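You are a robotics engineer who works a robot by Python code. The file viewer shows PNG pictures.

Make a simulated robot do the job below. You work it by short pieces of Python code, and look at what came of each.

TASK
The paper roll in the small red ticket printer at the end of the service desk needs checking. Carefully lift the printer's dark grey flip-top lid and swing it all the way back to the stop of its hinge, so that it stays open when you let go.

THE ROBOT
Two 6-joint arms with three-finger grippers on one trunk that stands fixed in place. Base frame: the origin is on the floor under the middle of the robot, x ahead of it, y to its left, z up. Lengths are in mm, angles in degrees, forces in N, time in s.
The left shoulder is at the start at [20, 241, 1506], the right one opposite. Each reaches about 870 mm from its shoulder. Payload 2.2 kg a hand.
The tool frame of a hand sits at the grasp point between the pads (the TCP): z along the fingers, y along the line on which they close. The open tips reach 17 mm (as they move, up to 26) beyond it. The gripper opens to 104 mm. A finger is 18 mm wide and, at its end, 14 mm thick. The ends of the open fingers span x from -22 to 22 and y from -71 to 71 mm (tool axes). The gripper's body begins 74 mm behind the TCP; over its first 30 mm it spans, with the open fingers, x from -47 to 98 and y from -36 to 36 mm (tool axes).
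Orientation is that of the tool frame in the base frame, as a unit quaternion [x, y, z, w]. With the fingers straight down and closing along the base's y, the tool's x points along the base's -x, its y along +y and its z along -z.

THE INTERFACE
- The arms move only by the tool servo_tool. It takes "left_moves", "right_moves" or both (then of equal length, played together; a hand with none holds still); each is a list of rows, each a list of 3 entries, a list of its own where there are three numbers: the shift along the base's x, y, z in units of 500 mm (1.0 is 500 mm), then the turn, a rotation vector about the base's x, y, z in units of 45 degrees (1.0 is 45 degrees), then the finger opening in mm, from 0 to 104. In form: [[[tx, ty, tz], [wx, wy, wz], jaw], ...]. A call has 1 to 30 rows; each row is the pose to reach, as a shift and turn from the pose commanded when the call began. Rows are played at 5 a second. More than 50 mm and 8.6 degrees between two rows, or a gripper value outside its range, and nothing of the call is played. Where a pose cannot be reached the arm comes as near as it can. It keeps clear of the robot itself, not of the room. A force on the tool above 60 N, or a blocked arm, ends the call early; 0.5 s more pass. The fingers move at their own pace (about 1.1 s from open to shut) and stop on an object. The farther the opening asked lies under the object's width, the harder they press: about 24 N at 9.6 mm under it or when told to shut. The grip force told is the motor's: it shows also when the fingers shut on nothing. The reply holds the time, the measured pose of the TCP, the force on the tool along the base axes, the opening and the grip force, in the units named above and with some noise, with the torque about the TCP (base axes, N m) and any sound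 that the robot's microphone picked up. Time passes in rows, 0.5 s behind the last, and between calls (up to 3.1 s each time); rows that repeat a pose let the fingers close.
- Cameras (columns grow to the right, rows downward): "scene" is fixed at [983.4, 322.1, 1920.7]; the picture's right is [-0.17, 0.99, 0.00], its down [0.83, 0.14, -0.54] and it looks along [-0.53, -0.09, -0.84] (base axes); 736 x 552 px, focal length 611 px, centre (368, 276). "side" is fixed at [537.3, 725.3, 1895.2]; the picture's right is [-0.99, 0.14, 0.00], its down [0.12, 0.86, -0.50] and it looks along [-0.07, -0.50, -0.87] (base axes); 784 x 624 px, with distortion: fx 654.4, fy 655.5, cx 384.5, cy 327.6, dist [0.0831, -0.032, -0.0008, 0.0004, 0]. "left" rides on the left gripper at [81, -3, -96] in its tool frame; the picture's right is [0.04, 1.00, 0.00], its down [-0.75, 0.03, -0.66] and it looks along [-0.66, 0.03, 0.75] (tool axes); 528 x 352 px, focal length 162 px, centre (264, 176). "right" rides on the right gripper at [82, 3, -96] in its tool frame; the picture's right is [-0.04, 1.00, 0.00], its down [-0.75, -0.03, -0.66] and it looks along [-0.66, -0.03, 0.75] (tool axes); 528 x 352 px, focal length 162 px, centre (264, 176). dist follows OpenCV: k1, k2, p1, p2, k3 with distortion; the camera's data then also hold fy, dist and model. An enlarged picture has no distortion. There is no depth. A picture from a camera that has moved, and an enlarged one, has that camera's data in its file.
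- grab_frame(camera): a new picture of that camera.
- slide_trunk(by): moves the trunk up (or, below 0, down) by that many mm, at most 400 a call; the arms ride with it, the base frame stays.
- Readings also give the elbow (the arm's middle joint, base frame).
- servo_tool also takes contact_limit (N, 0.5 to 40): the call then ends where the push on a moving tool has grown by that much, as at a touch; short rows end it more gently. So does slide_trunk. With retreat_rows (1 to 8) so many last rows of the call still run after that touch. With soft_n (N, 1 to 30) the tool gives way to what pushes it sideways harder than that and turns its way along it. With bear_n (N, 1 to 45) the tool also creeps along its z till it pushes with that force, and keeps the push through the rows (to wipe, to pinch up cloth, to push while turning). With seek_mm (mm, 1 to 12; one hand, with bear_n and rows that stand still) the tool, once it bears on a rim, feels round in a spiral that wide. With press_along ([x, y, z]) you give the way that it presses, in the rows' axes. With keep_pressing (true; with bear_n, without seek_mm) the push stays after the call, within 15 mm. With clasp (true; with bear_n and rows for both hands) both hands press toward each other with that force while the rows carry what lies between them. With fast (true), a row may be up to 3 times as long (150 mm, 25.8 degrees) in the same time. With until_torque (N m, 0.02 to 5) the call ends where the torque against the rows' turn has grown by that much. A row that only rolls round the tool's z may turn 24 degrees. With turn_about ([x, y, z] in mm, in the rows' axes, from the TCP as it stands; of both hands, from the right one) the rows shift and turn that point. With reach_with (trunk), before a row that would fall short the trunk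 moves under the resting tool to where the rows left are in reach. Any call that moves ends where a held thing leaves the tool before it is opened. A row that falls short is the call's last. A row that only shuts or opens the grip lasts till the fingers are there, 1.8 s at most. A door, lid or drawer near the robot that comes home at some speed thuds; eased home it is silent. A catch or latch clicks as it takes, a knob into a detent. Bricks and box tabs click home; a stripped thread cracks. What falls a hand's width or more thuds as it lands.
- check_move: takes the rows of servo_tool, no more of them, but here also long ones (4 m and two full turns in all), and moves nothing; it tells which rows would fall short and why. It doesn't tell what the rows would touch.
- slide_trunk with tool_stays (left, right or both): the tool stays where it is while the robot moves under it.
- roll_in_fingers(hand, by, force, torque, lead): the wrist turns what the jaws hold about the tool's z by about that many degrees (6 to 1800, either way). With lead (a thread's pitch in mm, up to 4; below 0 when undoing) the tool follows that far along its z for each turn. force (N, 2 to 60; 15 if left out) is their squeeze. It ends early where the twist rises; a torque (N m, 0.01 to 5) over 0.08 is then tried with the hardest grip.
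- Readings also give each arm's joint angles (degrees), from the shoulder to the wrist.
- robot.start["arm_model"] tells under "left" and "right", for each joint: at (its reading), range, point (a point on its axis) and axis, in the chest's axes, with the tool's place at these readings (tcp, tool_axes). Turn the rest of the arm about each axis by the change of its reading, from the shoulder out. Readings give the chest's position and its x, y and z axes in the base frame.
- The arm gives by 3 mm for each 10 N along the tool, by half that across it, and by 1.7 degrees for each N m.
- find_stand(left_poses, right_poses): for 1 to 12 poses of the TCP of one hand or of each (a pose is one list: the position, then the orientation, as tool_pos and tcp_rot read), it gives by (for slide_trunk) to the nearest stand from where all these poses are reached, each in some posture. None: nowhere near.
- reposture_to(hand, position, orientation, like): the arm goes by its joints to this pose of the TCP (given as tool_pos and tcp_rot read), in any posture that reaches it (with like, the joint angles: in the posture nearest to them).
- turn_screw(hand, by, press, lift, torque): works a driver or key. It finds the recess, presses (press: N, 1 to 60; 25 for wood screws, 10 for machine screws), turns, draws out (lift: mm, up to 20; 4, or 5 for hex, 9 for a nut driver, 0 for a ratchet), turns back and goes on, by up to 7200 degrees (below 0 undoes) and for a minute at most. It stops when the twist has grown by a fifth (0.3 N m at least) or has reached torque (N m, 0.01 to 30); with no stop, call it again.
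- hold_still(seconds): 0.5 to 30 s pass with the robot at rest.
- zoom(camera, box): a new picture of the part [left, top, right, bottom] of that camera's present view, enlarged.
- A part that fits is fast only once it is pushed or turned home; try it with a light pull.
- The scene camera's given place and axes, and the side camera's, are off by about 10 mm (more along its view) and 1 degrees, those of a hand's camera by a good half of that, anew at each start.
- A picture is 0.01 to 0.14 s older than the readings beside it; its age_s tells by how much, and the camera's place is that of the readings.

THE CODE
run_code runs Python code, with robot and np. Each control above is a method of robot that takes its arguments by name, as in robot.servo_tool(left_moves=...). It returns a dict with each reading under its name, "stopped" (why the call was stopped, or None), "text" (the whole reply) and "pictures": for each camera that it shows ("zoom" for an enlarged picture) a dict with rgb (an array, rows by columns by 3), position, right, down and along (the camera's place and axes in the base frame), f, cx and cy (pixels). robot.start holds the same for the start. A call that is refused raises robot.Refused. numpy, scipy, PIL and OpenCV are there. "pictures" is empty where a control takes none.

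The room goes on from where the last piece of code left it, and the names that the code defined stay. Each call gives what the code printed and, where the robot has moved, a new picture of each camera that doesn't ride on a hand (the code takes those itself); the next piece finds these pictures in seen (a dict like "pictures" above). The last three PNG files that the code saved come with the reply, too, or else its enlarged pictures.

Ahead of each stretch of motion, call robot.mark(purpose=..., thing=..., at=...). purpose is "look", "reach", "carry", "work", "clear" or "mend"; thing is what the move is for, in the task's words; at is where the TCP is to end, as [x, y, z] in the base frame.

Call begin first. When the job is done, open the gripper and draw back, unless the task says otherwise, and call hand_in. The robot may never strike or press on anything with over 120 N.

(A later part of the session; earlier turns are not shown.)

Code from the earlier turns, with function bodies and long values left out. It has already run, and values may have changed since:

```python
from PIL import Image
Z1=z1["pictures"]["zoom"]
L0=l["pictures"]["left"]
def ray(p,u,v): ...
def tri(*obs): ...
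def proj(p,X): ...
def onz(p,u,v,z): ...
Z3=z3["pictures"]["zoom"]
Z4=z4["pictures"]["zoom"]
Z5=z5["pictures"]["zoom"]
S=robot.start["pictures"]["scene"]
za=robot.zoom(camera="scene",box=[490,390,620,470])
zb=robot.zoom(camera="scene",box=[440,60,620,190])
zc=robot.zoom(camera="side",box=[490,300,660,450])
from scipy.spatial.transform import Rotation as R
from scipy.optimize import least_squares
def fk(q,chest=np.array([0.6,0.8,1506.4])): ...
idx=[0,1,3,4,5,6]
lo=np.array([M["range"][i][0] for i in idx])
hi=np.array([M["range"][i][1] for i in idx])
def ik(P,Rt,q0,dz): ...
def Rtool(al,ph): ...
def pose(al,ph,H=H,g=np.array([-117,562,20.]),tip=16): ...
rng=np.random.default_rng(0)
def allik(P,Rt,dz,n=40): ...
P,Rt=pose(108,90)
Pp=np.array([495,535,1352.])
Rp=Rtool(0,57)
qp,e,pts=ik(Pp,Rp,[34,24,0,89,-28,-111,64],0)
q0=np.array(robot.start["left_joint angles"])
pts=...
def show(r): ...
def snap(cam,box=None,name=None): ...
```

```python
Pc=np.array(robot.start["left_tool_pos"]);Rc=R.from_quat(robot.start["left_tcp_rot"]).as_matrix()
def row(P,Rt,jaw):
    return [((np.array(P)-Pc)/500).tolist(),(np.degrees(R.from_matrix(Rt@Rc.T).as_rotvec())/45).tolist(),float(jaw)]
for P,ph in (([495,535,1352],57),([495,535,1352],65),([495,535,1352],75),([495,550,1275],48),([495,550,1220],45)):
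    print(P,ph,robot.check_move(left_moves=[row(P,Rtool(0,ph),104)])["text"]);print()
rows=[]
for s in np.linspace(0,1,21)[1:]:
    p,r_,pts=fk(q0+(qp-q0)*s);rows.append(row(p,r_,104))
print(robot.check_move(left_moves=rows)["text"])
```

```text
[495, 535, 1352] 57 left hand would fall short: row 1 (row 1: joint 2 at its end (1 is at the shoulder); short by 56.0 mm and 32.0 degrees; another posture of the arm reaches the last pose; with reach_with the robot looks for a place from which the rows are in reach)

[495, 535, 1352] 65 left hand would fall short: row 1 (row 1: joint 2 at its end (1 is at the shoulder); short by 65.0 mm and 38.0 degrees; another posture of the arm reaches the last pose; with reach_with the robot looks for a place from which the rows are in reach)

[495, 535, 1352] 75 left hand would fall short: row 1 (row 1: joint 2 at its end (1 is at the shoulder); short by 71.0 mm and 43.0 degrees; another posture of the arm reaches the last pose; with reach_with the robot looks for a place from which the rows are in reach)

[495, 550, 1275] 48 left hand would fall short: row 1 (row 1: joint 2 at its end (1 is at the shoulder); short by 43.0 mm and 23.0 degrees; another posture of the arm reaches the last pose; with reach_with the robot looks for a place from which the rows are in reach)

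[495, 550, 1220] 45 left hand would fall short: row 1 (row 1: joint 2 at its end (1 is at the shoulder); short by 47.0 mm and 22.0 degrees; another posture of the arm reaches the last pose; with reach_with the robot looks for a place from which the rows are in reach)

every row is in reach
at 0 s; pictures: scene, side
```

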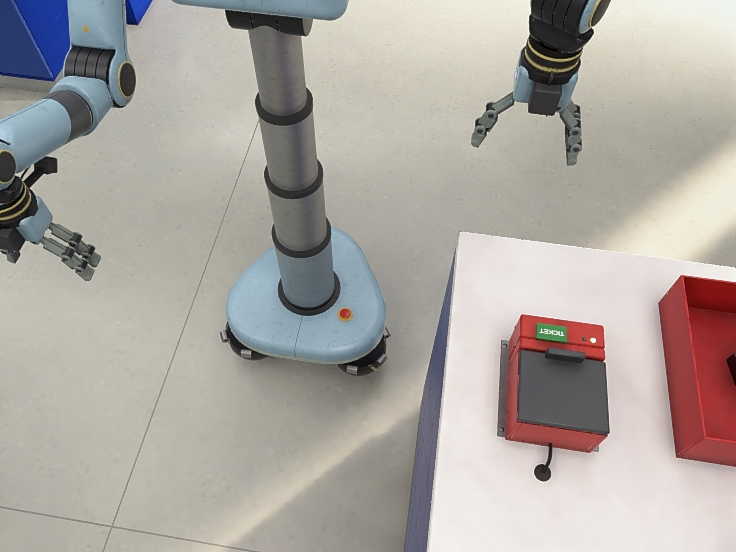

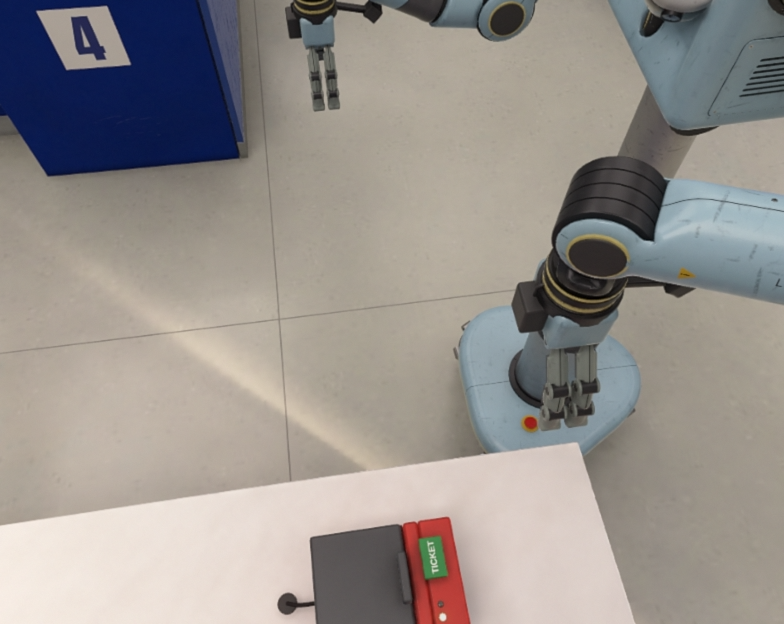

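```python
Pp=np.array([495,535,1345.]);Rp=Rtool(0,65)
qp,e,pts=ik(Pp,Rp,[34,24,0,89,-28,-111,64],0);print(qp,e,pts[3])
rows=[]
for s in np.linspace(0,1,21)[1:]:
    p,r_,pts=fk(q0+(qp-q0)*s);rows.append(row(p,r_,104))
for al,ph in [(0,48),(8,52),(15,59),(30,72),(45,82),(60,88),(75,90),(90,92),(102,93),(110,95)]:
    P,Rt=pose(al,ph,H=np.array([617,0,980.+270]));rows.append(row(P,Rt,10))
ck=robot.check_move(left_moves=rows)["text"];print(ck)
if "every row" in ck:
    robot.mark(purpose="reach",thing="printer's flip-top lid",at=[495,535,1075])
    r=robot.reposture_to(hand="left",position=Pp.tolist(),orientation=R.from_matrix(Rp).as_quat().tolist(),like=qp.tolist())
    print(r["text"])
    A0=snap("left",None,"A0")
    c=proj(A0,[515,575,975]);print(c)
```

```text
[  34.8   17.     0.    95.1  -53.2 -107.1   53.6] 5.359923134760243e-13 [ 232.5  342.1 1254.7]
every row is in reach
Traceback (most recent call last):
  File "code9", line 12, in <module>
    r=robot.reposture_to(hand="left",position=Pp.tolist(),orientation=R.from_matrix(Rp).as_quat().tolist(),like=qp.tolist())
Refused: it found no way there; nothing moved
at 0 s; pictures: scene, side
```

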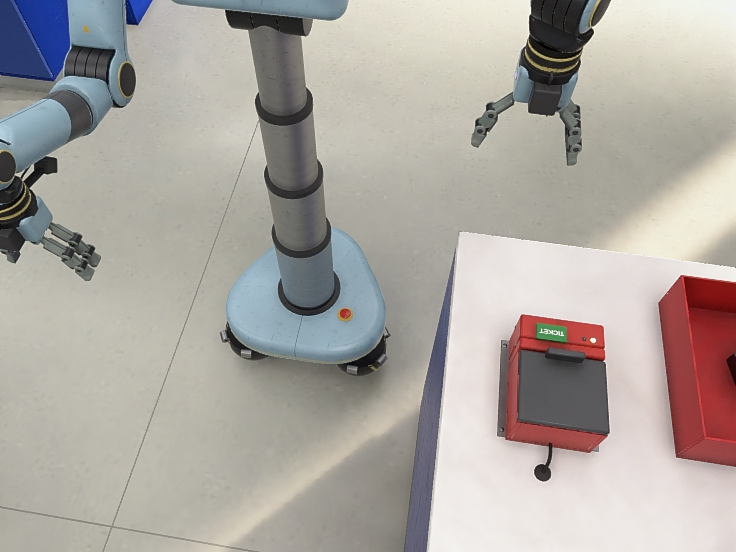

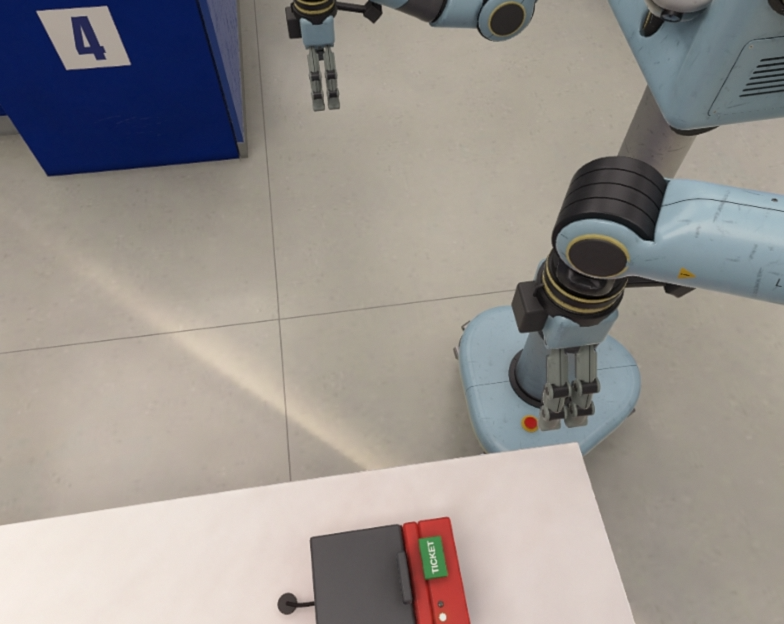

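```python
Pp=np.array([495,530,1320.]);Rp=Rtool(0,57)
qp,e,pts=ik(Pp,Rp,[34,24,0,89,-28,-111,64],0);print(qp,e,pts[3])
off0=Pc-fk(q0)[0]
def way(n=22,pert=np.zeros(3)):
    out=[]
    for s in np.linspace(0,1,n+1)[1:]:
        w=np.full(7,s);w[0]=s**1.35
        p,r_,pts=fk(q0+(qp-q0)*w)
        out.append((p+off0*(1-s)+pert*(1-s),r_,104-(104-26)*np.clip((s-.4)/.5,0,1)))
    return out
W=way()
pp,rr=Pc,Rc
for p,r_,j in W:
    print(p,round(np.linalg.norm(p-pp),1),round(np.degrees(R.from_matrix(r_@rr.T).magnitude()),1),round(j));pp,rr=p,r_
for pert in ([0,0,0],[0,4,0],[0,-4,0],[4,0,0],[-4,0,0],[0,-8,0],[0,8,0]):
    print(pert,robot.check_move(left_moves=[row(*w) for w in way(pert=np.array(pert,float))])["text"][:200])
```

```text
[  34.9   18.5    0.    94.6  -44.6 -111.5   56.3] 4.650865871641313e-13 [ 231.4  350.5 1257.3]
[ 352.3  462.8 1302.7] 23.2 4.2 104
[ 364.9  480.  1295.8] 22.4 4.5 104
[ 377.3  496.6 1290.1] 21.5 4.7 104
[ 389.3  512.5 1285.5] 20.5 4.8 104
[ 400.6  527.7 1281.8] 19.3 4.9 104
[ 411.2  541.9 1278.8] 18.0 5.0 104
[ 421.   555.1 1276.5] 16.5 5.0 104
[ 429.9  566.9 1274.7] 14.9 5.1 104
[ 437.9  577.3 1273.4] 13.2 5.1 103
[ 445.2  586.1 1272.6] 11.4 5.1 95
[ 451.7  593.1 1272.2] 9.6 5.1 88
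[ 457.5  598.2 1272.2] 7.8 5.1 81
[ 462.8  601.2 1272.8] 6.1 5.0 74
[ 467.6  602.2 1274. ] 5.0 5.0 67
[ 472.   600.9 1275.8] 4.9 4.9 60
[ 476.1  597.4 1278.5] 6.0 4.9 53
[ 479.8  591.6 1282.2] 7.8 4.8 46
[ 483.4  583.5 1286.9] 10.0 4.7 39
[ 486.8  573.3 1293. ] 12.4 4.6 32
[ 489.8  560.9 1300.4] 14.8 4.5 26
[ 492.6  546.4 1309.4] 17.3 4.5 26
[ 495.  530. 1320.] 19.7 4.4 26
[0, 0, 0] every row is in reach
[0, 4, 0] every row is in reach
[0, -4, 0] left hand would fall short: row 19, 20, 21, 22 (row 19: joint 2 at its end (1 is at the shoulder); short by 12.0 mm and 4.0 degrees; another posture of the arm reaches the last pose; with reach_with t
[4, 0, 0] left hand would fall short: row 19, 20, 21, 22 (row 19: joint 2 at its end (1 is at the shoulder); short by 12.0 mm and 4.0 degrees; another posture of the arm reaches the last pose; with reach_with t
[-4, 0, 0] left hand would fall short: row 2, 3 (row 2: the arm can't take that pose from this posture; short by 23.0 mm and 5.0 degrees; another posture of the arm reaches the last pose; with reach_with the rob
[0, -8, 0] left hand would fall short: row 19, 20, 21, 22 (row 19: joint 2 at its end (1 is at the shoulder); short by 12.0 mm and 4.0 degrees; another posture of the arm reaches the last pose; with reach_with t
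[0, 8, 0] left hand would fall short: row 2, 3 (row 2: the arm can't take that pose from this posture; short by 11.0 mm and 2.0 degrees; another posture of the arm reaches the last pose; with reach_with the rob
at 0 s; pictures: scene, side
```

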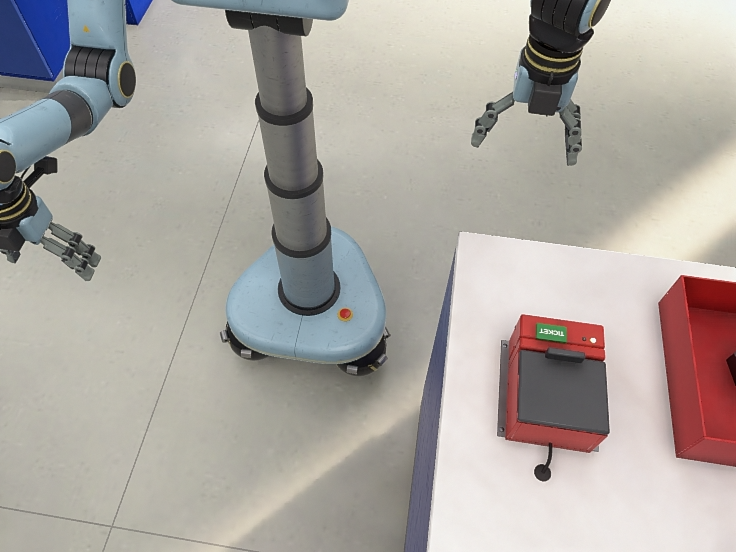

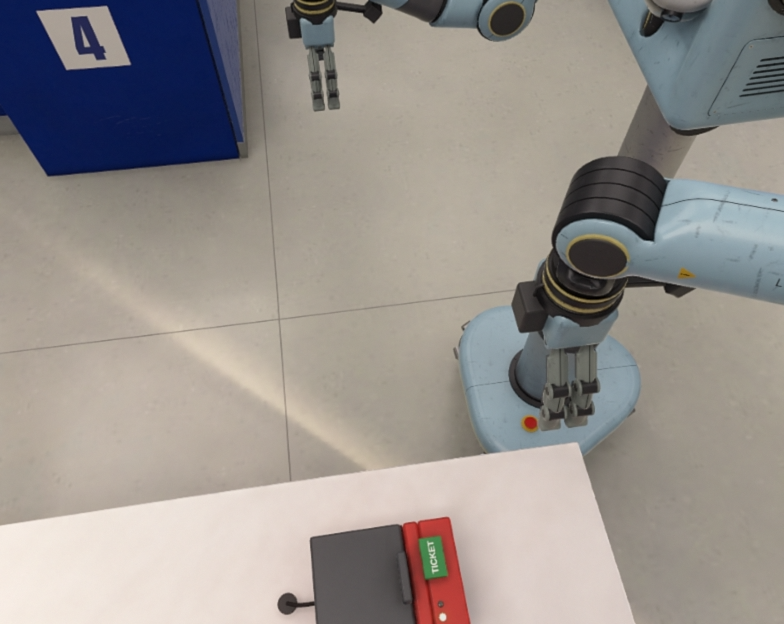

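```python
robot.mark(purpose="reach",thing="printer's flip-top lid",at=[495,530,1070])
r=None
for s in (1,.85,.7,.55,.4,.3):
    w=np.full(7,s);w[0]=s**1.35
    qq=q0+(qp-q0)*w
    p,r_,_=fk(qq)
    try:
        r=robot.reposture_to(hand="left",position=p.tolist(),orientation=R.from_matrix(r_).as_quat().tolist(),like=qq.tolist())
        s_done=s;print(s,qq,p,r["text"]);break
    except robot.Refused as ex: print(s,ex)
```

```text
1 it found no way there; nothing moved
0.85 it found no way there; nothing moved
0.7 [  20.3   43.1    0.   102.4   -2.  -102.6   48.5] [ 473.7  600.  1277.4] t: 2.6
left_tool_pos: [474.1, 599.6, 1277.3]
left_tcp_rot: [-0.437, 0.801, 0.276, 0.304]
left_force: [0.5, -0.1, 0.0]
left_torque: [-0.01, -0.04, 0.01]
left_opening: 104.1
left_finger_force: 0.1
left_joint angles: [20.3, 43.4, 0.0, 102.6, -1.8, -102.7, 48.4]
left_elbow: [134.8, 477.9, 1283.4]
right_tool_pos: [514.3, -239.8, 1116.2]
right_tcp_rot: [0.001, 1.0, 0.0, 0.001]
right_force: [-0.3, -0.5, -0.3]
right_torque: [0.03, 0.01, 0.03]
right_opening: 103.9
right_finger_force: 0.1
right_joint angles: [29.5, 0.0, 0.0, 85.9, 0.0, -115.3, 0.0]
right_elbow: [215.6, -242.5, 1220.7]
trunk travel left (down, up): [-698.0, 44.0]
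chest position: [0.4, 0.5, 1504.8]
chest axes: [[1.0, 0.0, -0.0007], [0.0, 1.0, -0.0002], [0.0007, 0.0002, 1.0]]
at 3 s; pictures: scene, side
```

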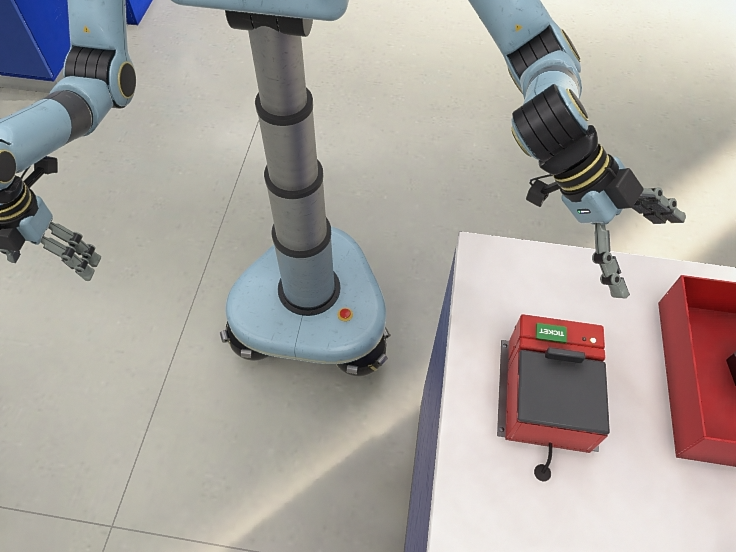

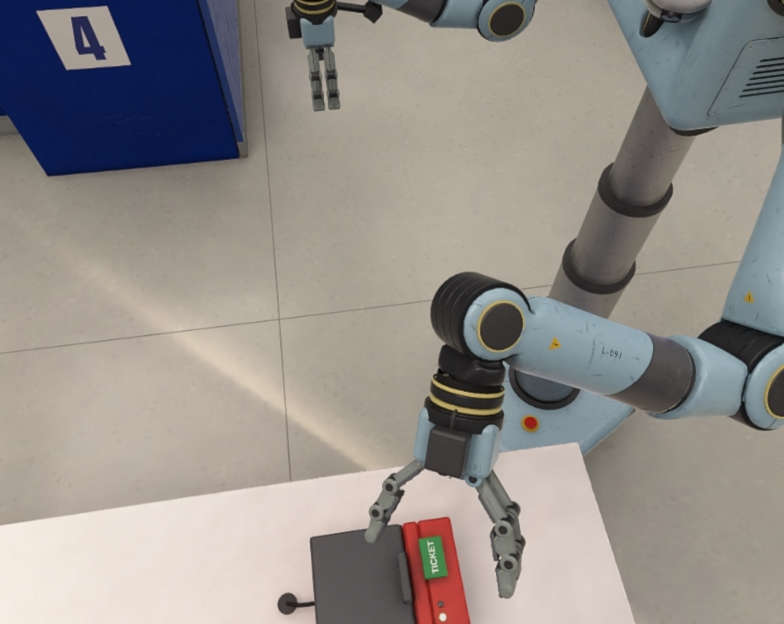

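```python
rA=r
A0=snap("left",None,"A0")
c=proj(A0,[515,575,975]);print(c)
def zbox(c,w,h,W=528,Hh=352):
    x=int(np.clip(c[0]-w/2,0,W-w));y=int(np.clip(c[1]-h/2,0,Hh-h));return [x,y,x+w,y+h]
A1=snap("left",zbox(c,150,100))
def save2(p,name,k=2): Image.fromarray(p["rgb"]).resize((p["rgb"].shape[1]*k,p["rgb"].shape[0]*k),Image.BICUBIC).save(name+".png")
save2(A1,"A1")
AS=snap("scene",[560,160,720,310]);AD=snap("side",[350,440,550,610])
```

```text
[ 144.5 -200.4]
at 3 s; pictures: A0.png, A1.png
```

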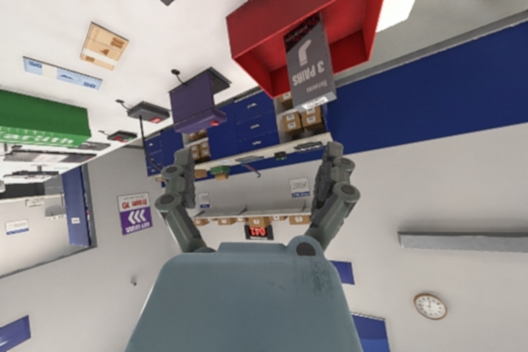

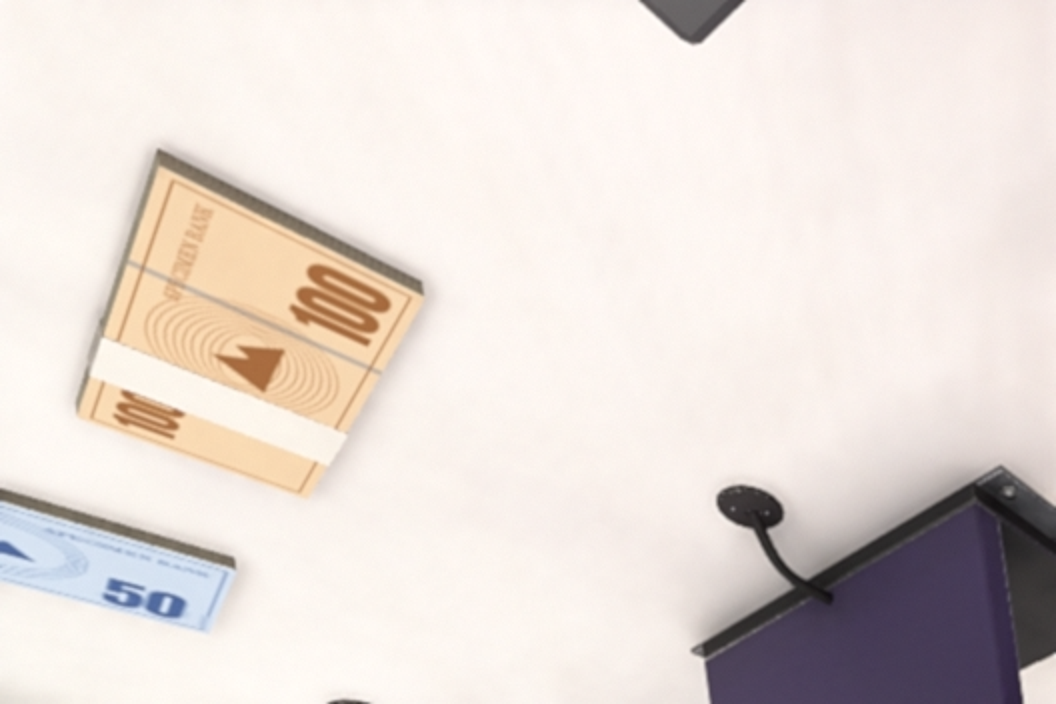

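```python
from scipy.spatial.transform import Slerp
def setcur(r):
    global Pc,Rc
    Pc=np.array(r["left_tool_pos"]);Rc=R.from_quat(r["left_tcp_rot"]).as_matrix()
def line(P,Rt,j0,j1,n,ease=True):
    sl=Slerp([0,1],R.from_matrix([Rc,Rt]));out=[]
    for t in np.linspace(0,1,n+1)[1:]:
        s=0.5*t+0.5*(t*t*(3-2*t)) if ease else t
        out.append(row(Pc+(np.array(P)-Pc)*s,sl(min(s,1)).as_matrix(),j0+(j1-j0)*t))
    return out
setcur(rA)
Pp=np.array([495,530,1335.]);Rp=Rtool(0,59)
rows=line(Pp,Rp,104,24,8)
ck=robot.check_move(left_moves=rows)["text"];print(ck)
if "every row" in ck:
    robot.mark(purpose="reach",thing="printer's flip-top lid",at=[495,530,1070])
    r=robot.servo_tool(left_moves=rows);show(r)
    if r["stopped"] is None:
        r=robot.slide_trunk(by=-265);print(r["text"]);rB=r
        B0=snap("left",None);save2(B0,"B0")
```

```text
every row is in reach
stopped None
t 4.7
left_tool_pos [493.0, 531.8, 1334.3]
left_tcp_rot [0.618, -0.612, -0.349, -0.348]
left_force [0.1, 0.9, -0.5]
left_torque [0.02, -0.04, 0.0]
left_opening 24.2
left_finger_force 0.1
left_joint angles [36.0, 18.1, 0.0, 95.2, -47.4, -111.2, 54.4]
left_elbow [234.2, 347.7, 1261.1]
chest position [0.5, 0.4, 1504.7]
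t: 8.5
left_tool_pos: [494.0, 529.2, 1070.9]
left_tcp_rot: [0.617, -0.613, -0.349, -0.348]
left_force: [0.2, 0.2, -0.1]
left_torque: [0.0, -0.01, 0.02]
left_opening: 24.2
left_finger_force: 0.1
left_joint angles: [36.9, 18.9, 0.0, 97.9, -46.8, -112.5, 53.8]
left_elbow: [238.9, 353.3, 990.1]
right_tool_pos: [511.5, -240.7, 836.0]
right_tcp_rot: [0.0, 1.0, -0.002, -0.016]
right_force: [-0.2, 0.2, -0.2]
right_torque: [0.02, -0.01, 0.0]
right_opening: 103.9
right_finger_force: 0.2
right_joint angles: [29.7, -0.1, 0.0, 86.3, -0.3, -115.3, -0.1]
right_elbow: [211.8, -238.3, 949.6]
trunk travel left (down, up): [-433.0, 309.0]
chest position: [9.7, 0.4, 1241.4]
chest axes: [[0.9991, 0.0, -0.0415], [0.0, 1.0, -0.0001], [0.0415, 0.0001, 0.9991]]
at 9 s; pictures: scene, side, B0.png
```

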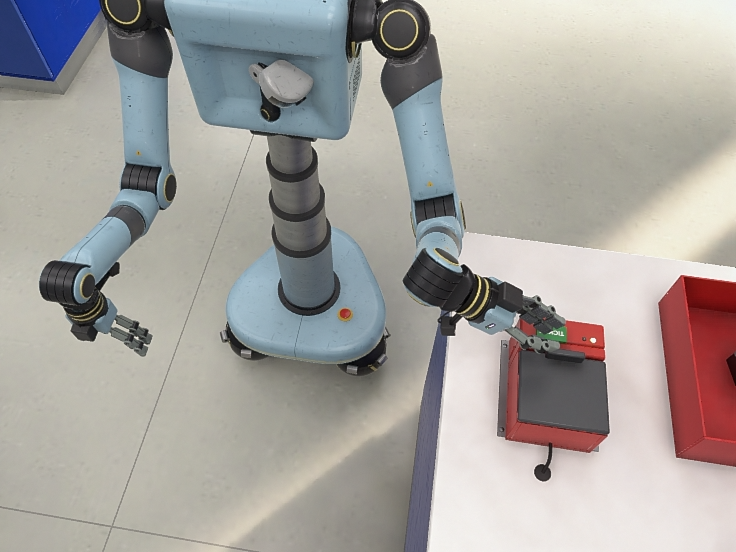

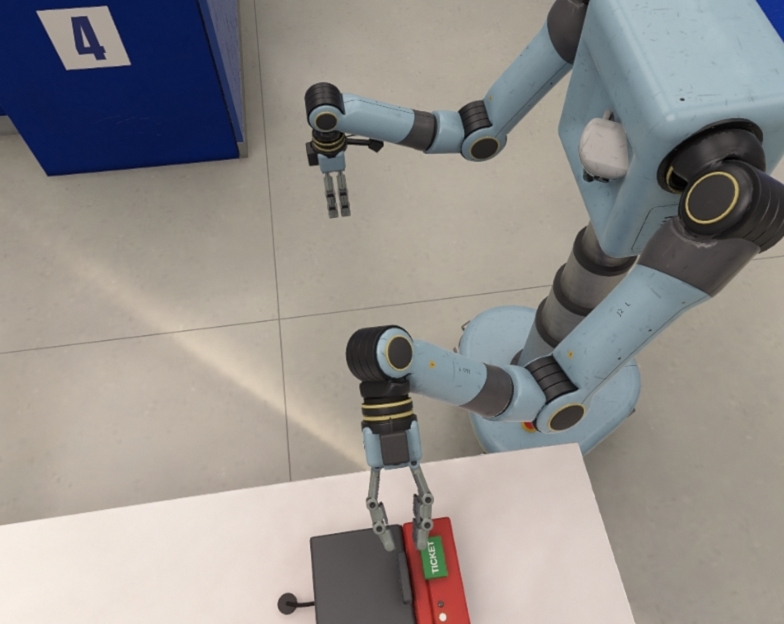

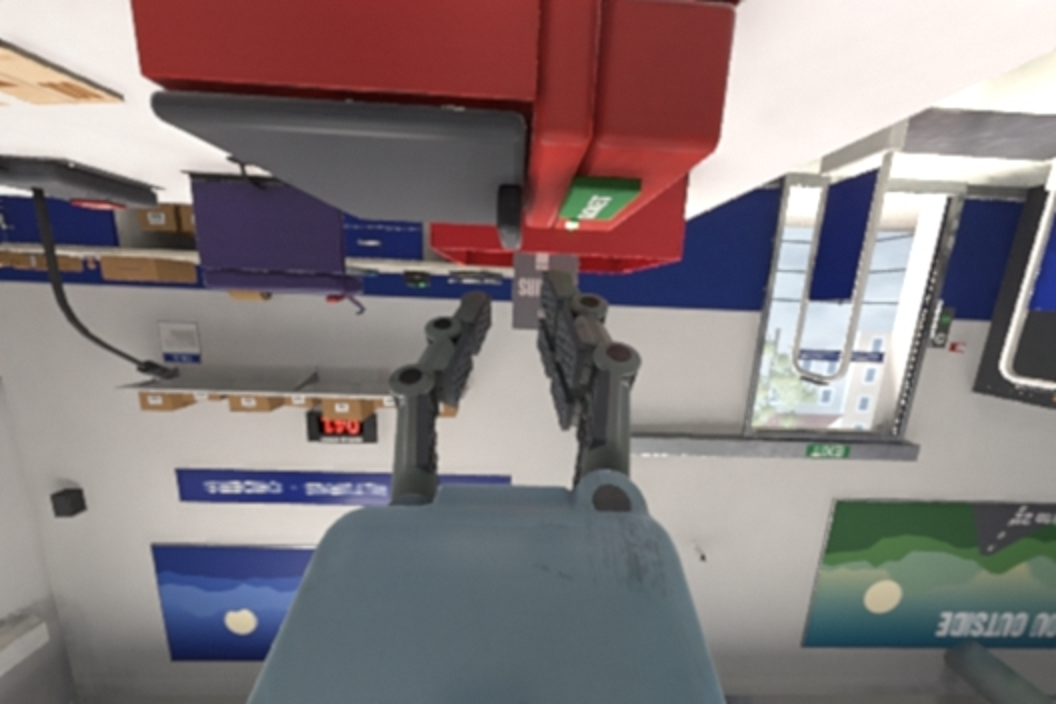

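```python
B1=snap("left",[195,45,375,165]);save2(B1,"B1")
B2=snap("left",[60,0,192,88]);save2(B2,"B2")
B3=snap("left",[185,120,335,220]);save2(B3,"B3")
print({k:v for k,v in B1.items() if k!='rgb'})
```

```text
{'position': array([ 498.8,  406.8, 1050.8]), 'right': array([-1., -0., -0.]), 'down': array([-0. , -0.2,  1. ]), 'along': array([-0. ,  1. ,  0.2]), 'f': 475.6, 'cx': 202.4, 'cy': 384.3, 'age_s': 0.043}
at 9 s; pictures: B1.png, B2.png, B3.png
```

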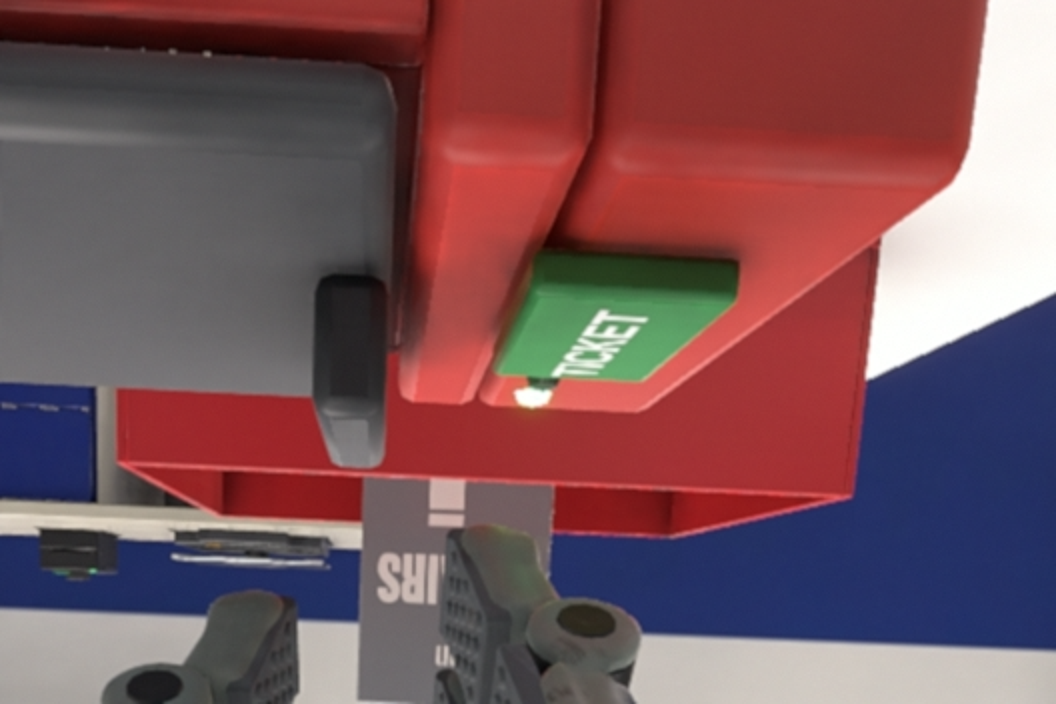

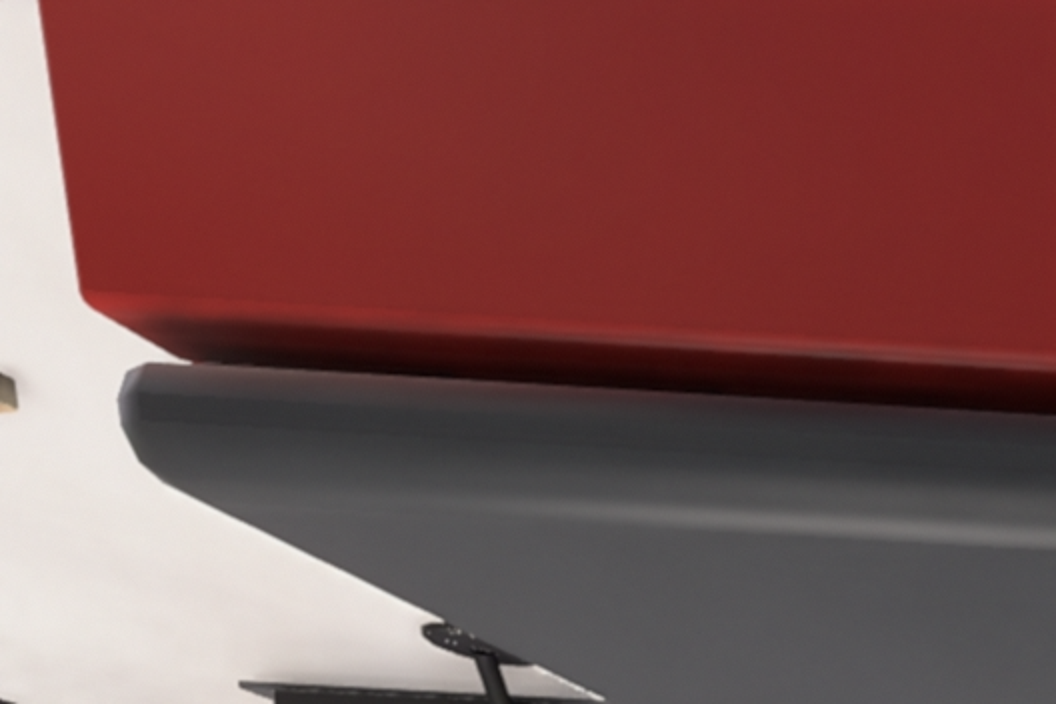

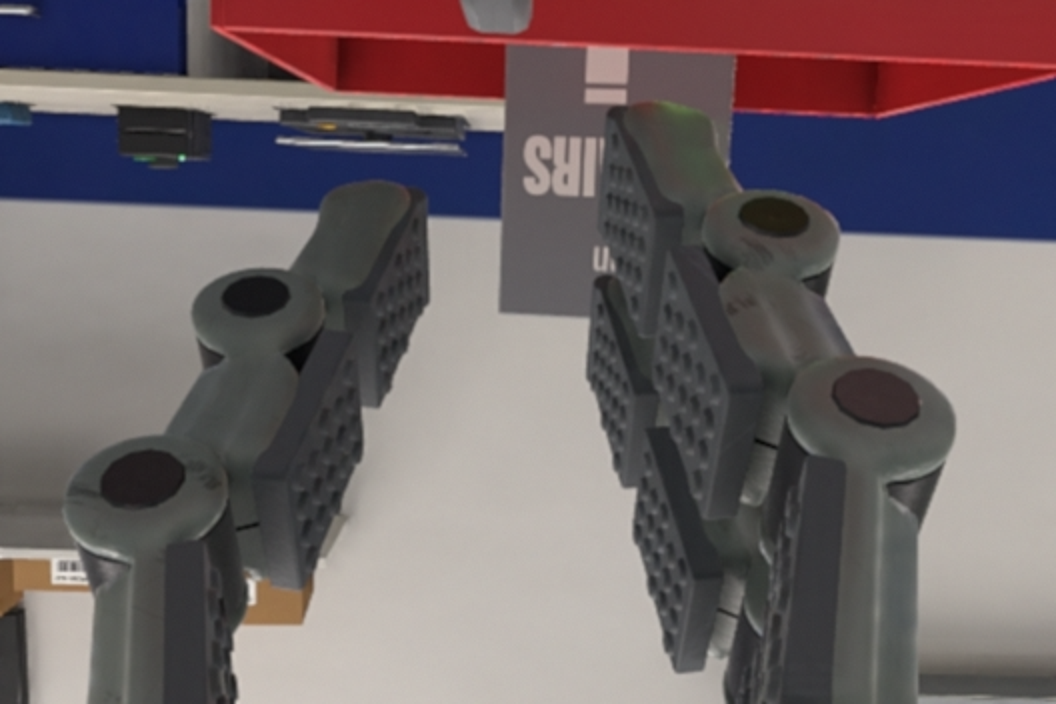

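```python
BS=snap("scene",[490,280,613,372],"BS");BD=snap("side",[335,470,466,574],"BD")
B4=snap("left",[236,80,326,140]);save2(B4,"B4")
```

```text
at 9 s; pictures: BS.png, BD.png, B4.png
```

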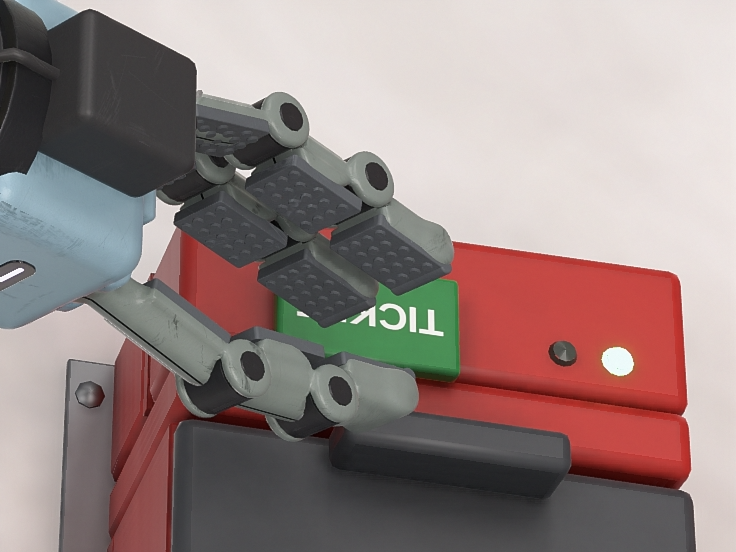

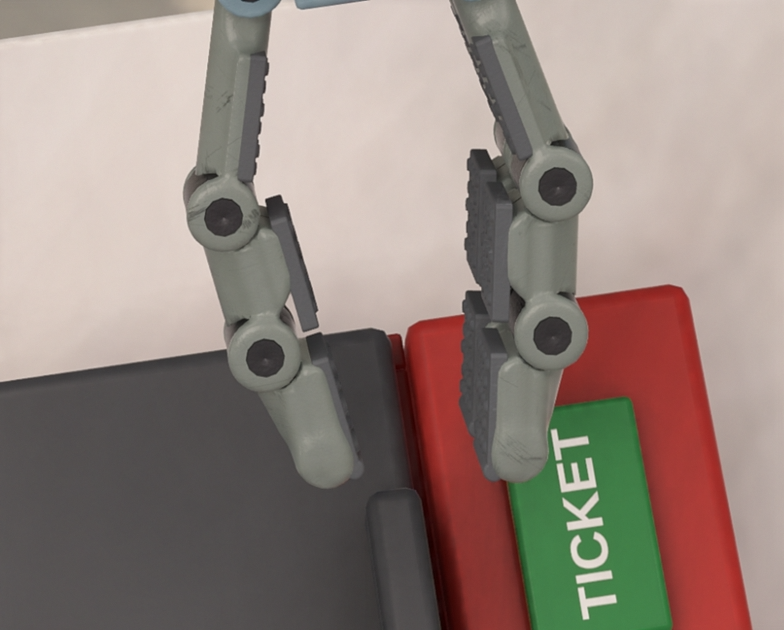

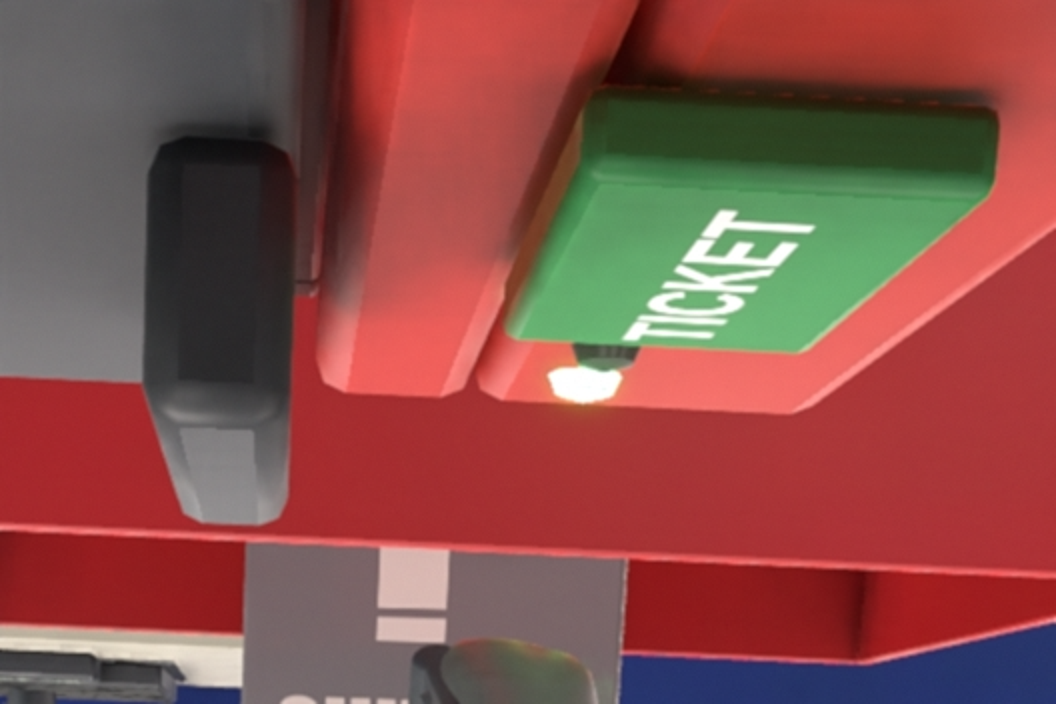

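```python
Image.fromarray(AS["rgb"]).save("AS.png");Image.fromarray(AD["rgb"]).save("AD.png")
Image.fromarray(L0["rgb"][130:230,140:380]).resize((1200,500),Image.BICUBIC).save("L0c.png")
```

```text
at 9 s; pictures: AS.png, AD.png, L0c.png
```

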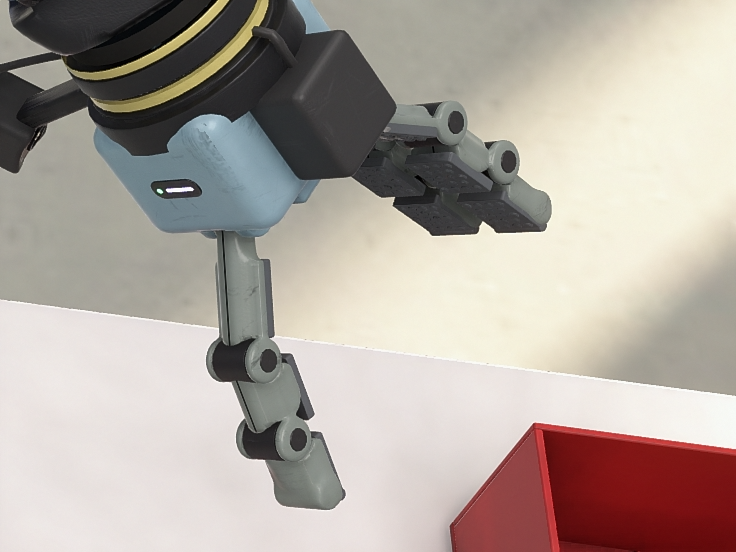

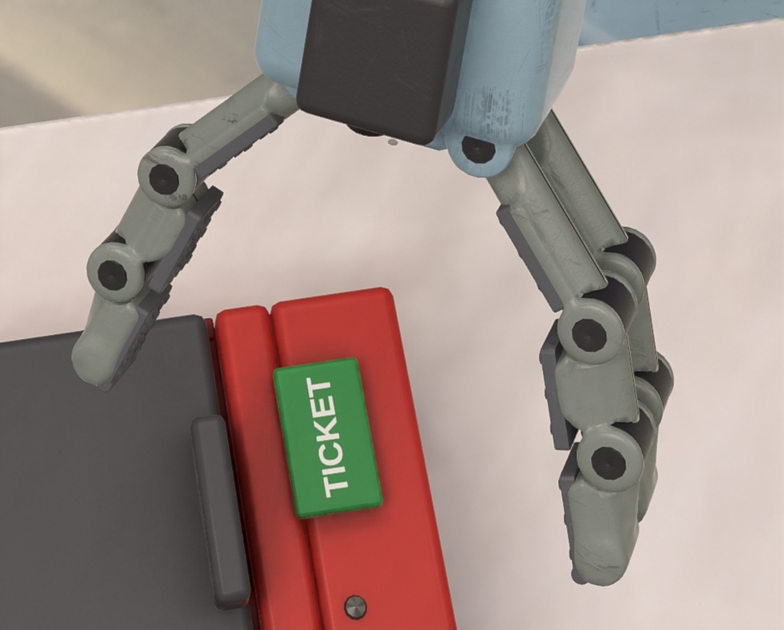

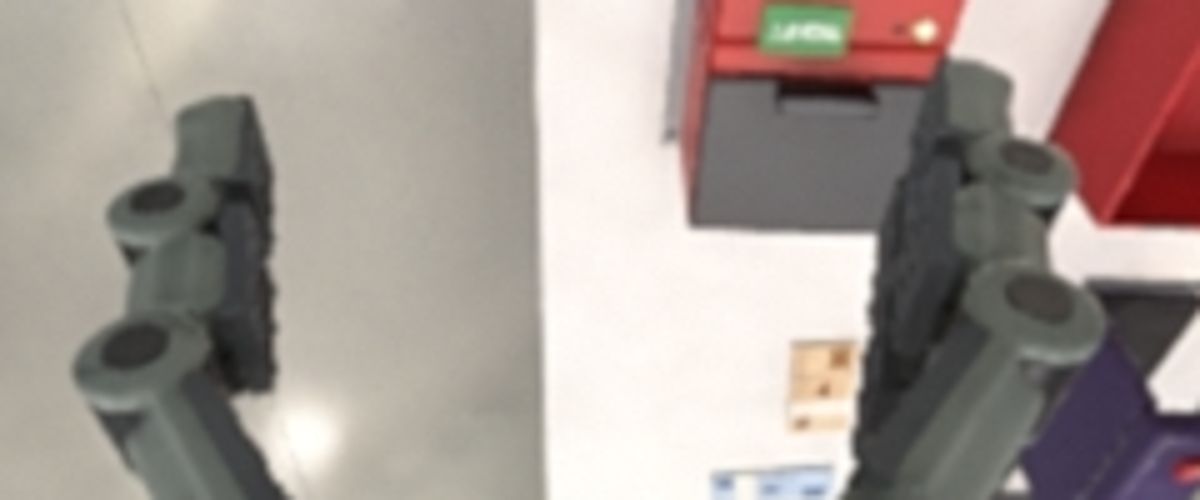

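```python
Zb=zb["pictures"]["zoom"];Zc=zc["pictures"]["zoom"];Za=za["pictures"]["zoom"]
def corr(p,d):
    C=np.array([p["right"],p["down"],p["along"]]).T
    C2=C@R.from_rotvec(np.radians(d[3:6])).as_matrix()
    q=dict(p);q["position"]=p["position"]+C@d[:3];q["right"],q["down"],q["along"]=C2.T
    return q
def TP(r): return np.array(r["left_tool_pos"]),R.from_quat(r["left_tcp_rot"]).as_matrix()
T0,TA,TB=TP(robot.start),TP(rA),TP(rB)
# finger obs: cam, pic, pose, state, finger x sign, cap side, y sign, joint, u, v
FO=[]
def add(cam,pic,T,st,lst,k=1,o=(0,0)):
    for fx,cs,ys,j,u,v in lst: FO.append((cam,pic,T,st,fx,cs,ys,j,o[0]+u/k,o[1]+v/k))
add(2,B3,TB,1,[(0,1,-1,0,255,296),(0,1,-1,1,143,478),(1,1,1,0,773,216),(1,1,1,1,876,396)],2)
add(0,BS,TB,1,[(-1,-1,1,1,291,116),(-1,-1,1,0,376,176),(0,-1,-1,1,252,365),(0,-1,-1,0,340,390)])
add(1,BD,TB,1,[(0,-1,-1,1,223,216),(0,-1,-1,0,264,357),(-1,-1,1,1,557,186),(-1,-1,1,0,552,335)])
add(0,Zb,T0,0,[(0,-1,-1,1,208,238),(0,-1,-1,0,162,302),(-1,-1,1,1,553,308),(-1,-1,1,0,555,377)])
add(1,Zc,T0,0,[(-1,-1,1,1,279,381),(-1,-1,1,0,264,473),(1,-1,1,1,398,369),(1,-1,1,0,378,460)])
add(0,AS,TA,0,[(-1,-1,1,1,455,122),(-1,-1,1,0,508,162),(0,-1,-1,1,268,361),(0,-1,-1,0,298,440)])
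add(1,AD,TA,0,[(0,-1,-1,1,164,179),(0,-1,-1,0,112,275),(-1,-1,1,1,589,336),(-1,-1,1,0,608,463)])
add(2,L0,T0,0,[(0,1,-1,0,157,197),(0,1,-1,1,135,346),(1,1,1,1,1040,298)],5,(140,130))
add(2,Z5,T0,0,[(1,1,1,0,420,254)])
PO={"led":[(0,Z3,510,216),(1,Z4,497,581),(2,Z5,337,149),(2,B4,585/2,383/2)],
"btn":[(0,Z3,454,207),(1,Z4,483,504),(2,Z5,315,148.5),(2,B4,605/2,350/2)],
"t1":[(0,Z3,182,168),(1,Z4,405,136),(2,Z5,207,153.5),(2,B4,722/2,211/2)],
"t2":[(0,Z3,331,190),(1,Z4,438,328),(2,Z5,266,157),(2,B4,623/2,338/2)],
"t3":[(0,Z3,194,146),(1,Z4,443,143),(2,B4,812/2,225/2)],
"t4":[(0,Z3,320,163),(1,Z4,471,309),(2,B4,690/2,337/2)],
"s1":[(0,Z1,216,154),(2,Z5,144,63)],
"s2":[(0,Z1,207,385),(2,Z5,126,236)],
"tray1":[(0,AS,535,424),(2,B1,853/2,498/2),(2,L0,391,68)],
"desk":[(0,S,460,232),(1,Zc,407,596)]}
names=list(PO)
X0=np.array([tri(*[o[1:] for o in PO[n]])[0] for n in names])
g0=np.array([13,10,11, 62,-10,58,-32, 22,-3,25,-26.])
def res(x,verbose=False):
    D=x[:18].reshape(3,6);g=x[18:29];X=x[29:].reshape(-1,3);out=[]
    def err(cam,pic,Xw,u,v):
        p=corr(pic,D[cam]);z=(Xw-p["position"])@p["along"]
        return (proj(p,Xw)-[u,v])*z/p["f"],z
    for cam,pic,T,st,fx,cs,ys,j,u,v in FO:
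        y,z=g[3+4*st+2*j:5+4*st+2*j]
        Xw=T[0]+T[1]@np.array([fx*g[0]+cs*g[1+j],ys*y,z])
        e,z=err(cam,pic,Xw,u,v);out+=list(e/(0.3 if cam==2 else 0.5))
        if verbose: print("f",cam,st,e)
    for n,Xw in zip(names,X):
        for cam,pic,u,v in PO[n]:
            e,z=err(cam,pic,Xw,u,v);out+=list(e/(1.5 if n in("s1","s2","tray1","desk") else 0.8 if pic is Z5 else 0.4))
            if verbose: print(n,cam,e)
    out+=list((D/np.array([[7,7,12,.7,.7,.7]]*2+[[4,4,5,.4,.4,.4]])).ravel())
    out+=[(X[0,2]-X[1,2])/.4,(X[2,2]-X[3,2])/.3,(X[4,2]-X[5,2])/.3,(X[2,2]-X[4,2])/.3,(X[6,2]-X[7,2])/.5]
    return np.array(out)
sol=least_squares(res,np.r_[np.zeros(18),g0,X0.ravel()])
np.set_printoptions(precision=2)
D=sol.x[:18].reshape(3,6);print(D,sol.x[18:29],np.sqrt((sol.fun**2).mean()),np.abs(sol.fun).max())
sd=np.sqrt(np.diag(np.linalg.inv(sol.jac.T@sol.jac)))
for n,X,s_ in zip(names,sol.x[29:].reshape(-1,3),sd[29:].reshape(-1,3)): print(n,X,s_)
```

```text
[[ 19.8  -18.95  23.68  -0.8   -0.12   0.08]
 [ -3.64  -5.62  12.01  -0.23  -0.01   0.36]
 [  7.23   3.38 -16.18   0.6   -0.53   1.14]] [ 11.69  13.67  13.74  61.91 -19.26  52.65 -47.47  28.25  -4.97  32.83 -34.17] 2.370317145257121 15.497251141084428
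led [ 457.75  627.59 1000.72] [0.38 0.85 0.58]
btn [ 457.75  612.69 1000.62] [0.37 0.83 0.58]
t1 [ 461.19  538.75 1007.27] [0.32 0.74 0.53]
t2 [ 461.46  578.33 1007.24] [0.34 0.78 0.55]
t3 [ 453.81  541.4  1007.36] [0.34 0.75 0.53]
t4 [ 454.55  575.34 1007.51] [0.35 0.79 0.54]
s1 [439.44 502.36 899.92] [1.22 1.36 2.06]
s2 [598.28 501.16 900.01] [1.25 1.44 2.05]
tray1 [308.21 764.02 999.76] [1.14 1.56 1.5 ]
desk [187.64 398.32 885.11] [2.63 1.54 4.55]
at 9 s; pictures: none, as the robot has not moved
```

```python
PO["tray1"]=[(0,AS,535,424),(2,L0,391,68)]
sol=least_squares(res,np.r_[np.zeros(18),g0,X0.ravel()],loss="soft_l1",f_scale=1.5)
D=sol.x[:18].reshape(3,6);print(D,sol.x[18:29],np.sqrt((sol.fun**2).mean()),np.abs(sol.fun).max())
sd=np.sqrt(np.diag(np.linalg.inv(sol.jac.T@sol.jac)))
for n,X,s_ in zip(names,sol.x[29:].reshape(-1,3),sd[29:].reshape(-1,3)): print(n,X,s_)
_=res(sol.x,True)
```

```text
[[  2.15 -10.09  22.61  -0.25   0.95   0.26]
 [ -5.12  -6.39   6.37  -0.31   0.18   0.61]
 [  6.9    2.13 -14.87   0.26  -0.11   0.12]] [ 12.8   11.19  11.31  62.66 -16.03  53.33 -44.69  28.56  -1.9   33.25 -31.49] 2.850389432468447 30.71022079096156
led [457.99 630.69 999.99] [0.45 1.   0.69]
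btn [457.98 615.66 999.89] [0.44 0.98 0.69]
t1 [ 461.35  541.1  1006.46] [0.39 0.87 0.65]
t2 [ 461.65  580.97 1006.47] [0.4  0.92 0.65]
t3 [ 453.82  544.01 1006.47] [0.41 0.89 0.65]
t4 [ 454.27  578.18 1006.59] [0.51 0.93 0.66]
s1 [440.22 503.77 902.45] [1.33 1.47 2.17]
s2 [599.15 502.94 902.51] [1.31 1.64 2.16]
tray1 [294.78 756.86 977.13] [ 1.76 17.36  4.28]
desk [188.06 404.37 892.1 ] [2.74 1.69 4.75]
f 2 1 [ 0.6  -0.03]
f 2 1 [0.38 0.06]
f 2 1 [ 0.65 -0.06]
f 2 1 [0.48 0.03]
f 0 1 [-0.12 -0.15]
f 0 1 [-0.14 -0.41]
f 0 1 [ 0.21 -0.11]
f 0 1 [ 0.06 -0.23]
f 1 1 [0.23 0.33]
f 1 1 [0.46 0.18]
f 1 1 [ 0.03 -0.17]
f 1 1 [ 0.21 -0.17]
f 0 0 [-0.16  0.13]
f 0 0 [ 0.19 -0.09]
f 0 0 [-0.12 -0.13]
f 0 0 [ 0.14 -0.02]
f 1 0 [0.34 0.3 ]
f 1 0 [0.16 0.4 ]
f 1 0 [-0.04 -0.61]
f 1 0 [ 0.01 -0.26]
f 0 0 [0.05 0.08]
f 0 0 [-0.14  0.12]
f 0 0 [-0.1  -0.05]
f 0 0 [-0.14  0.08]
f 1 0 [-0.34 -0.06]
f 1 0 [-0.25  0.1 ]
f 1 0 [-0.07 -0.19]
f 1 0 [-0.16  0.11]
f 2 0 [-0.8   0.38]
f 2 0 [-1.08  0.09]
f 2 0 [-1.97 -0.28]
f 2 0 [-2.06 -0.3 ]
led 0 [ 0.22 -0.13]
led 1 [-0.01 -0.06]
led 2 [-0.37  0.16]
led 2 [-0.03 -0.23]
btn 0 [0.08 0.19]
btn 1 [ 0.07 -0.09]
btn 2 [-0.22 -0.07]
btn 2 [0.07 0.16]
t1 0 [0.03 0.11]
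t1 1 [ 0.12 -0.05]
t1 2 [-0.1   0.15]
t1 2 [0.   0.05]
t2 0 [0.16 0.12]
t2 1 [-0.06 -0.04]
t2 2 [-0.55 -0.6 ]
t2 2 [0.06 0.08]
t3 0 [-0.25 -0.18]
t3 1 [-0.16  0.25]
t3 2 [0.03 0.21]
t4 0 [0.22 0.42]
t4 1 [-0.3  -0.08]
t4 2 [ 1.63 -0.05]
s1 0 [-0.15 -0.72]
s1 2 [0.22 0.66]
s2 0 [-0.94  0.43]
s2 2 [ 0.88 -0.46]
tray1 0 [-46.07   0.83]
tray1 2 [12.14  0.73]
desk 0 [-0.59 -0.96]
desk 1 [-0.57  0.98]
at 9 s; pictures: none, as the robot has not moved
```

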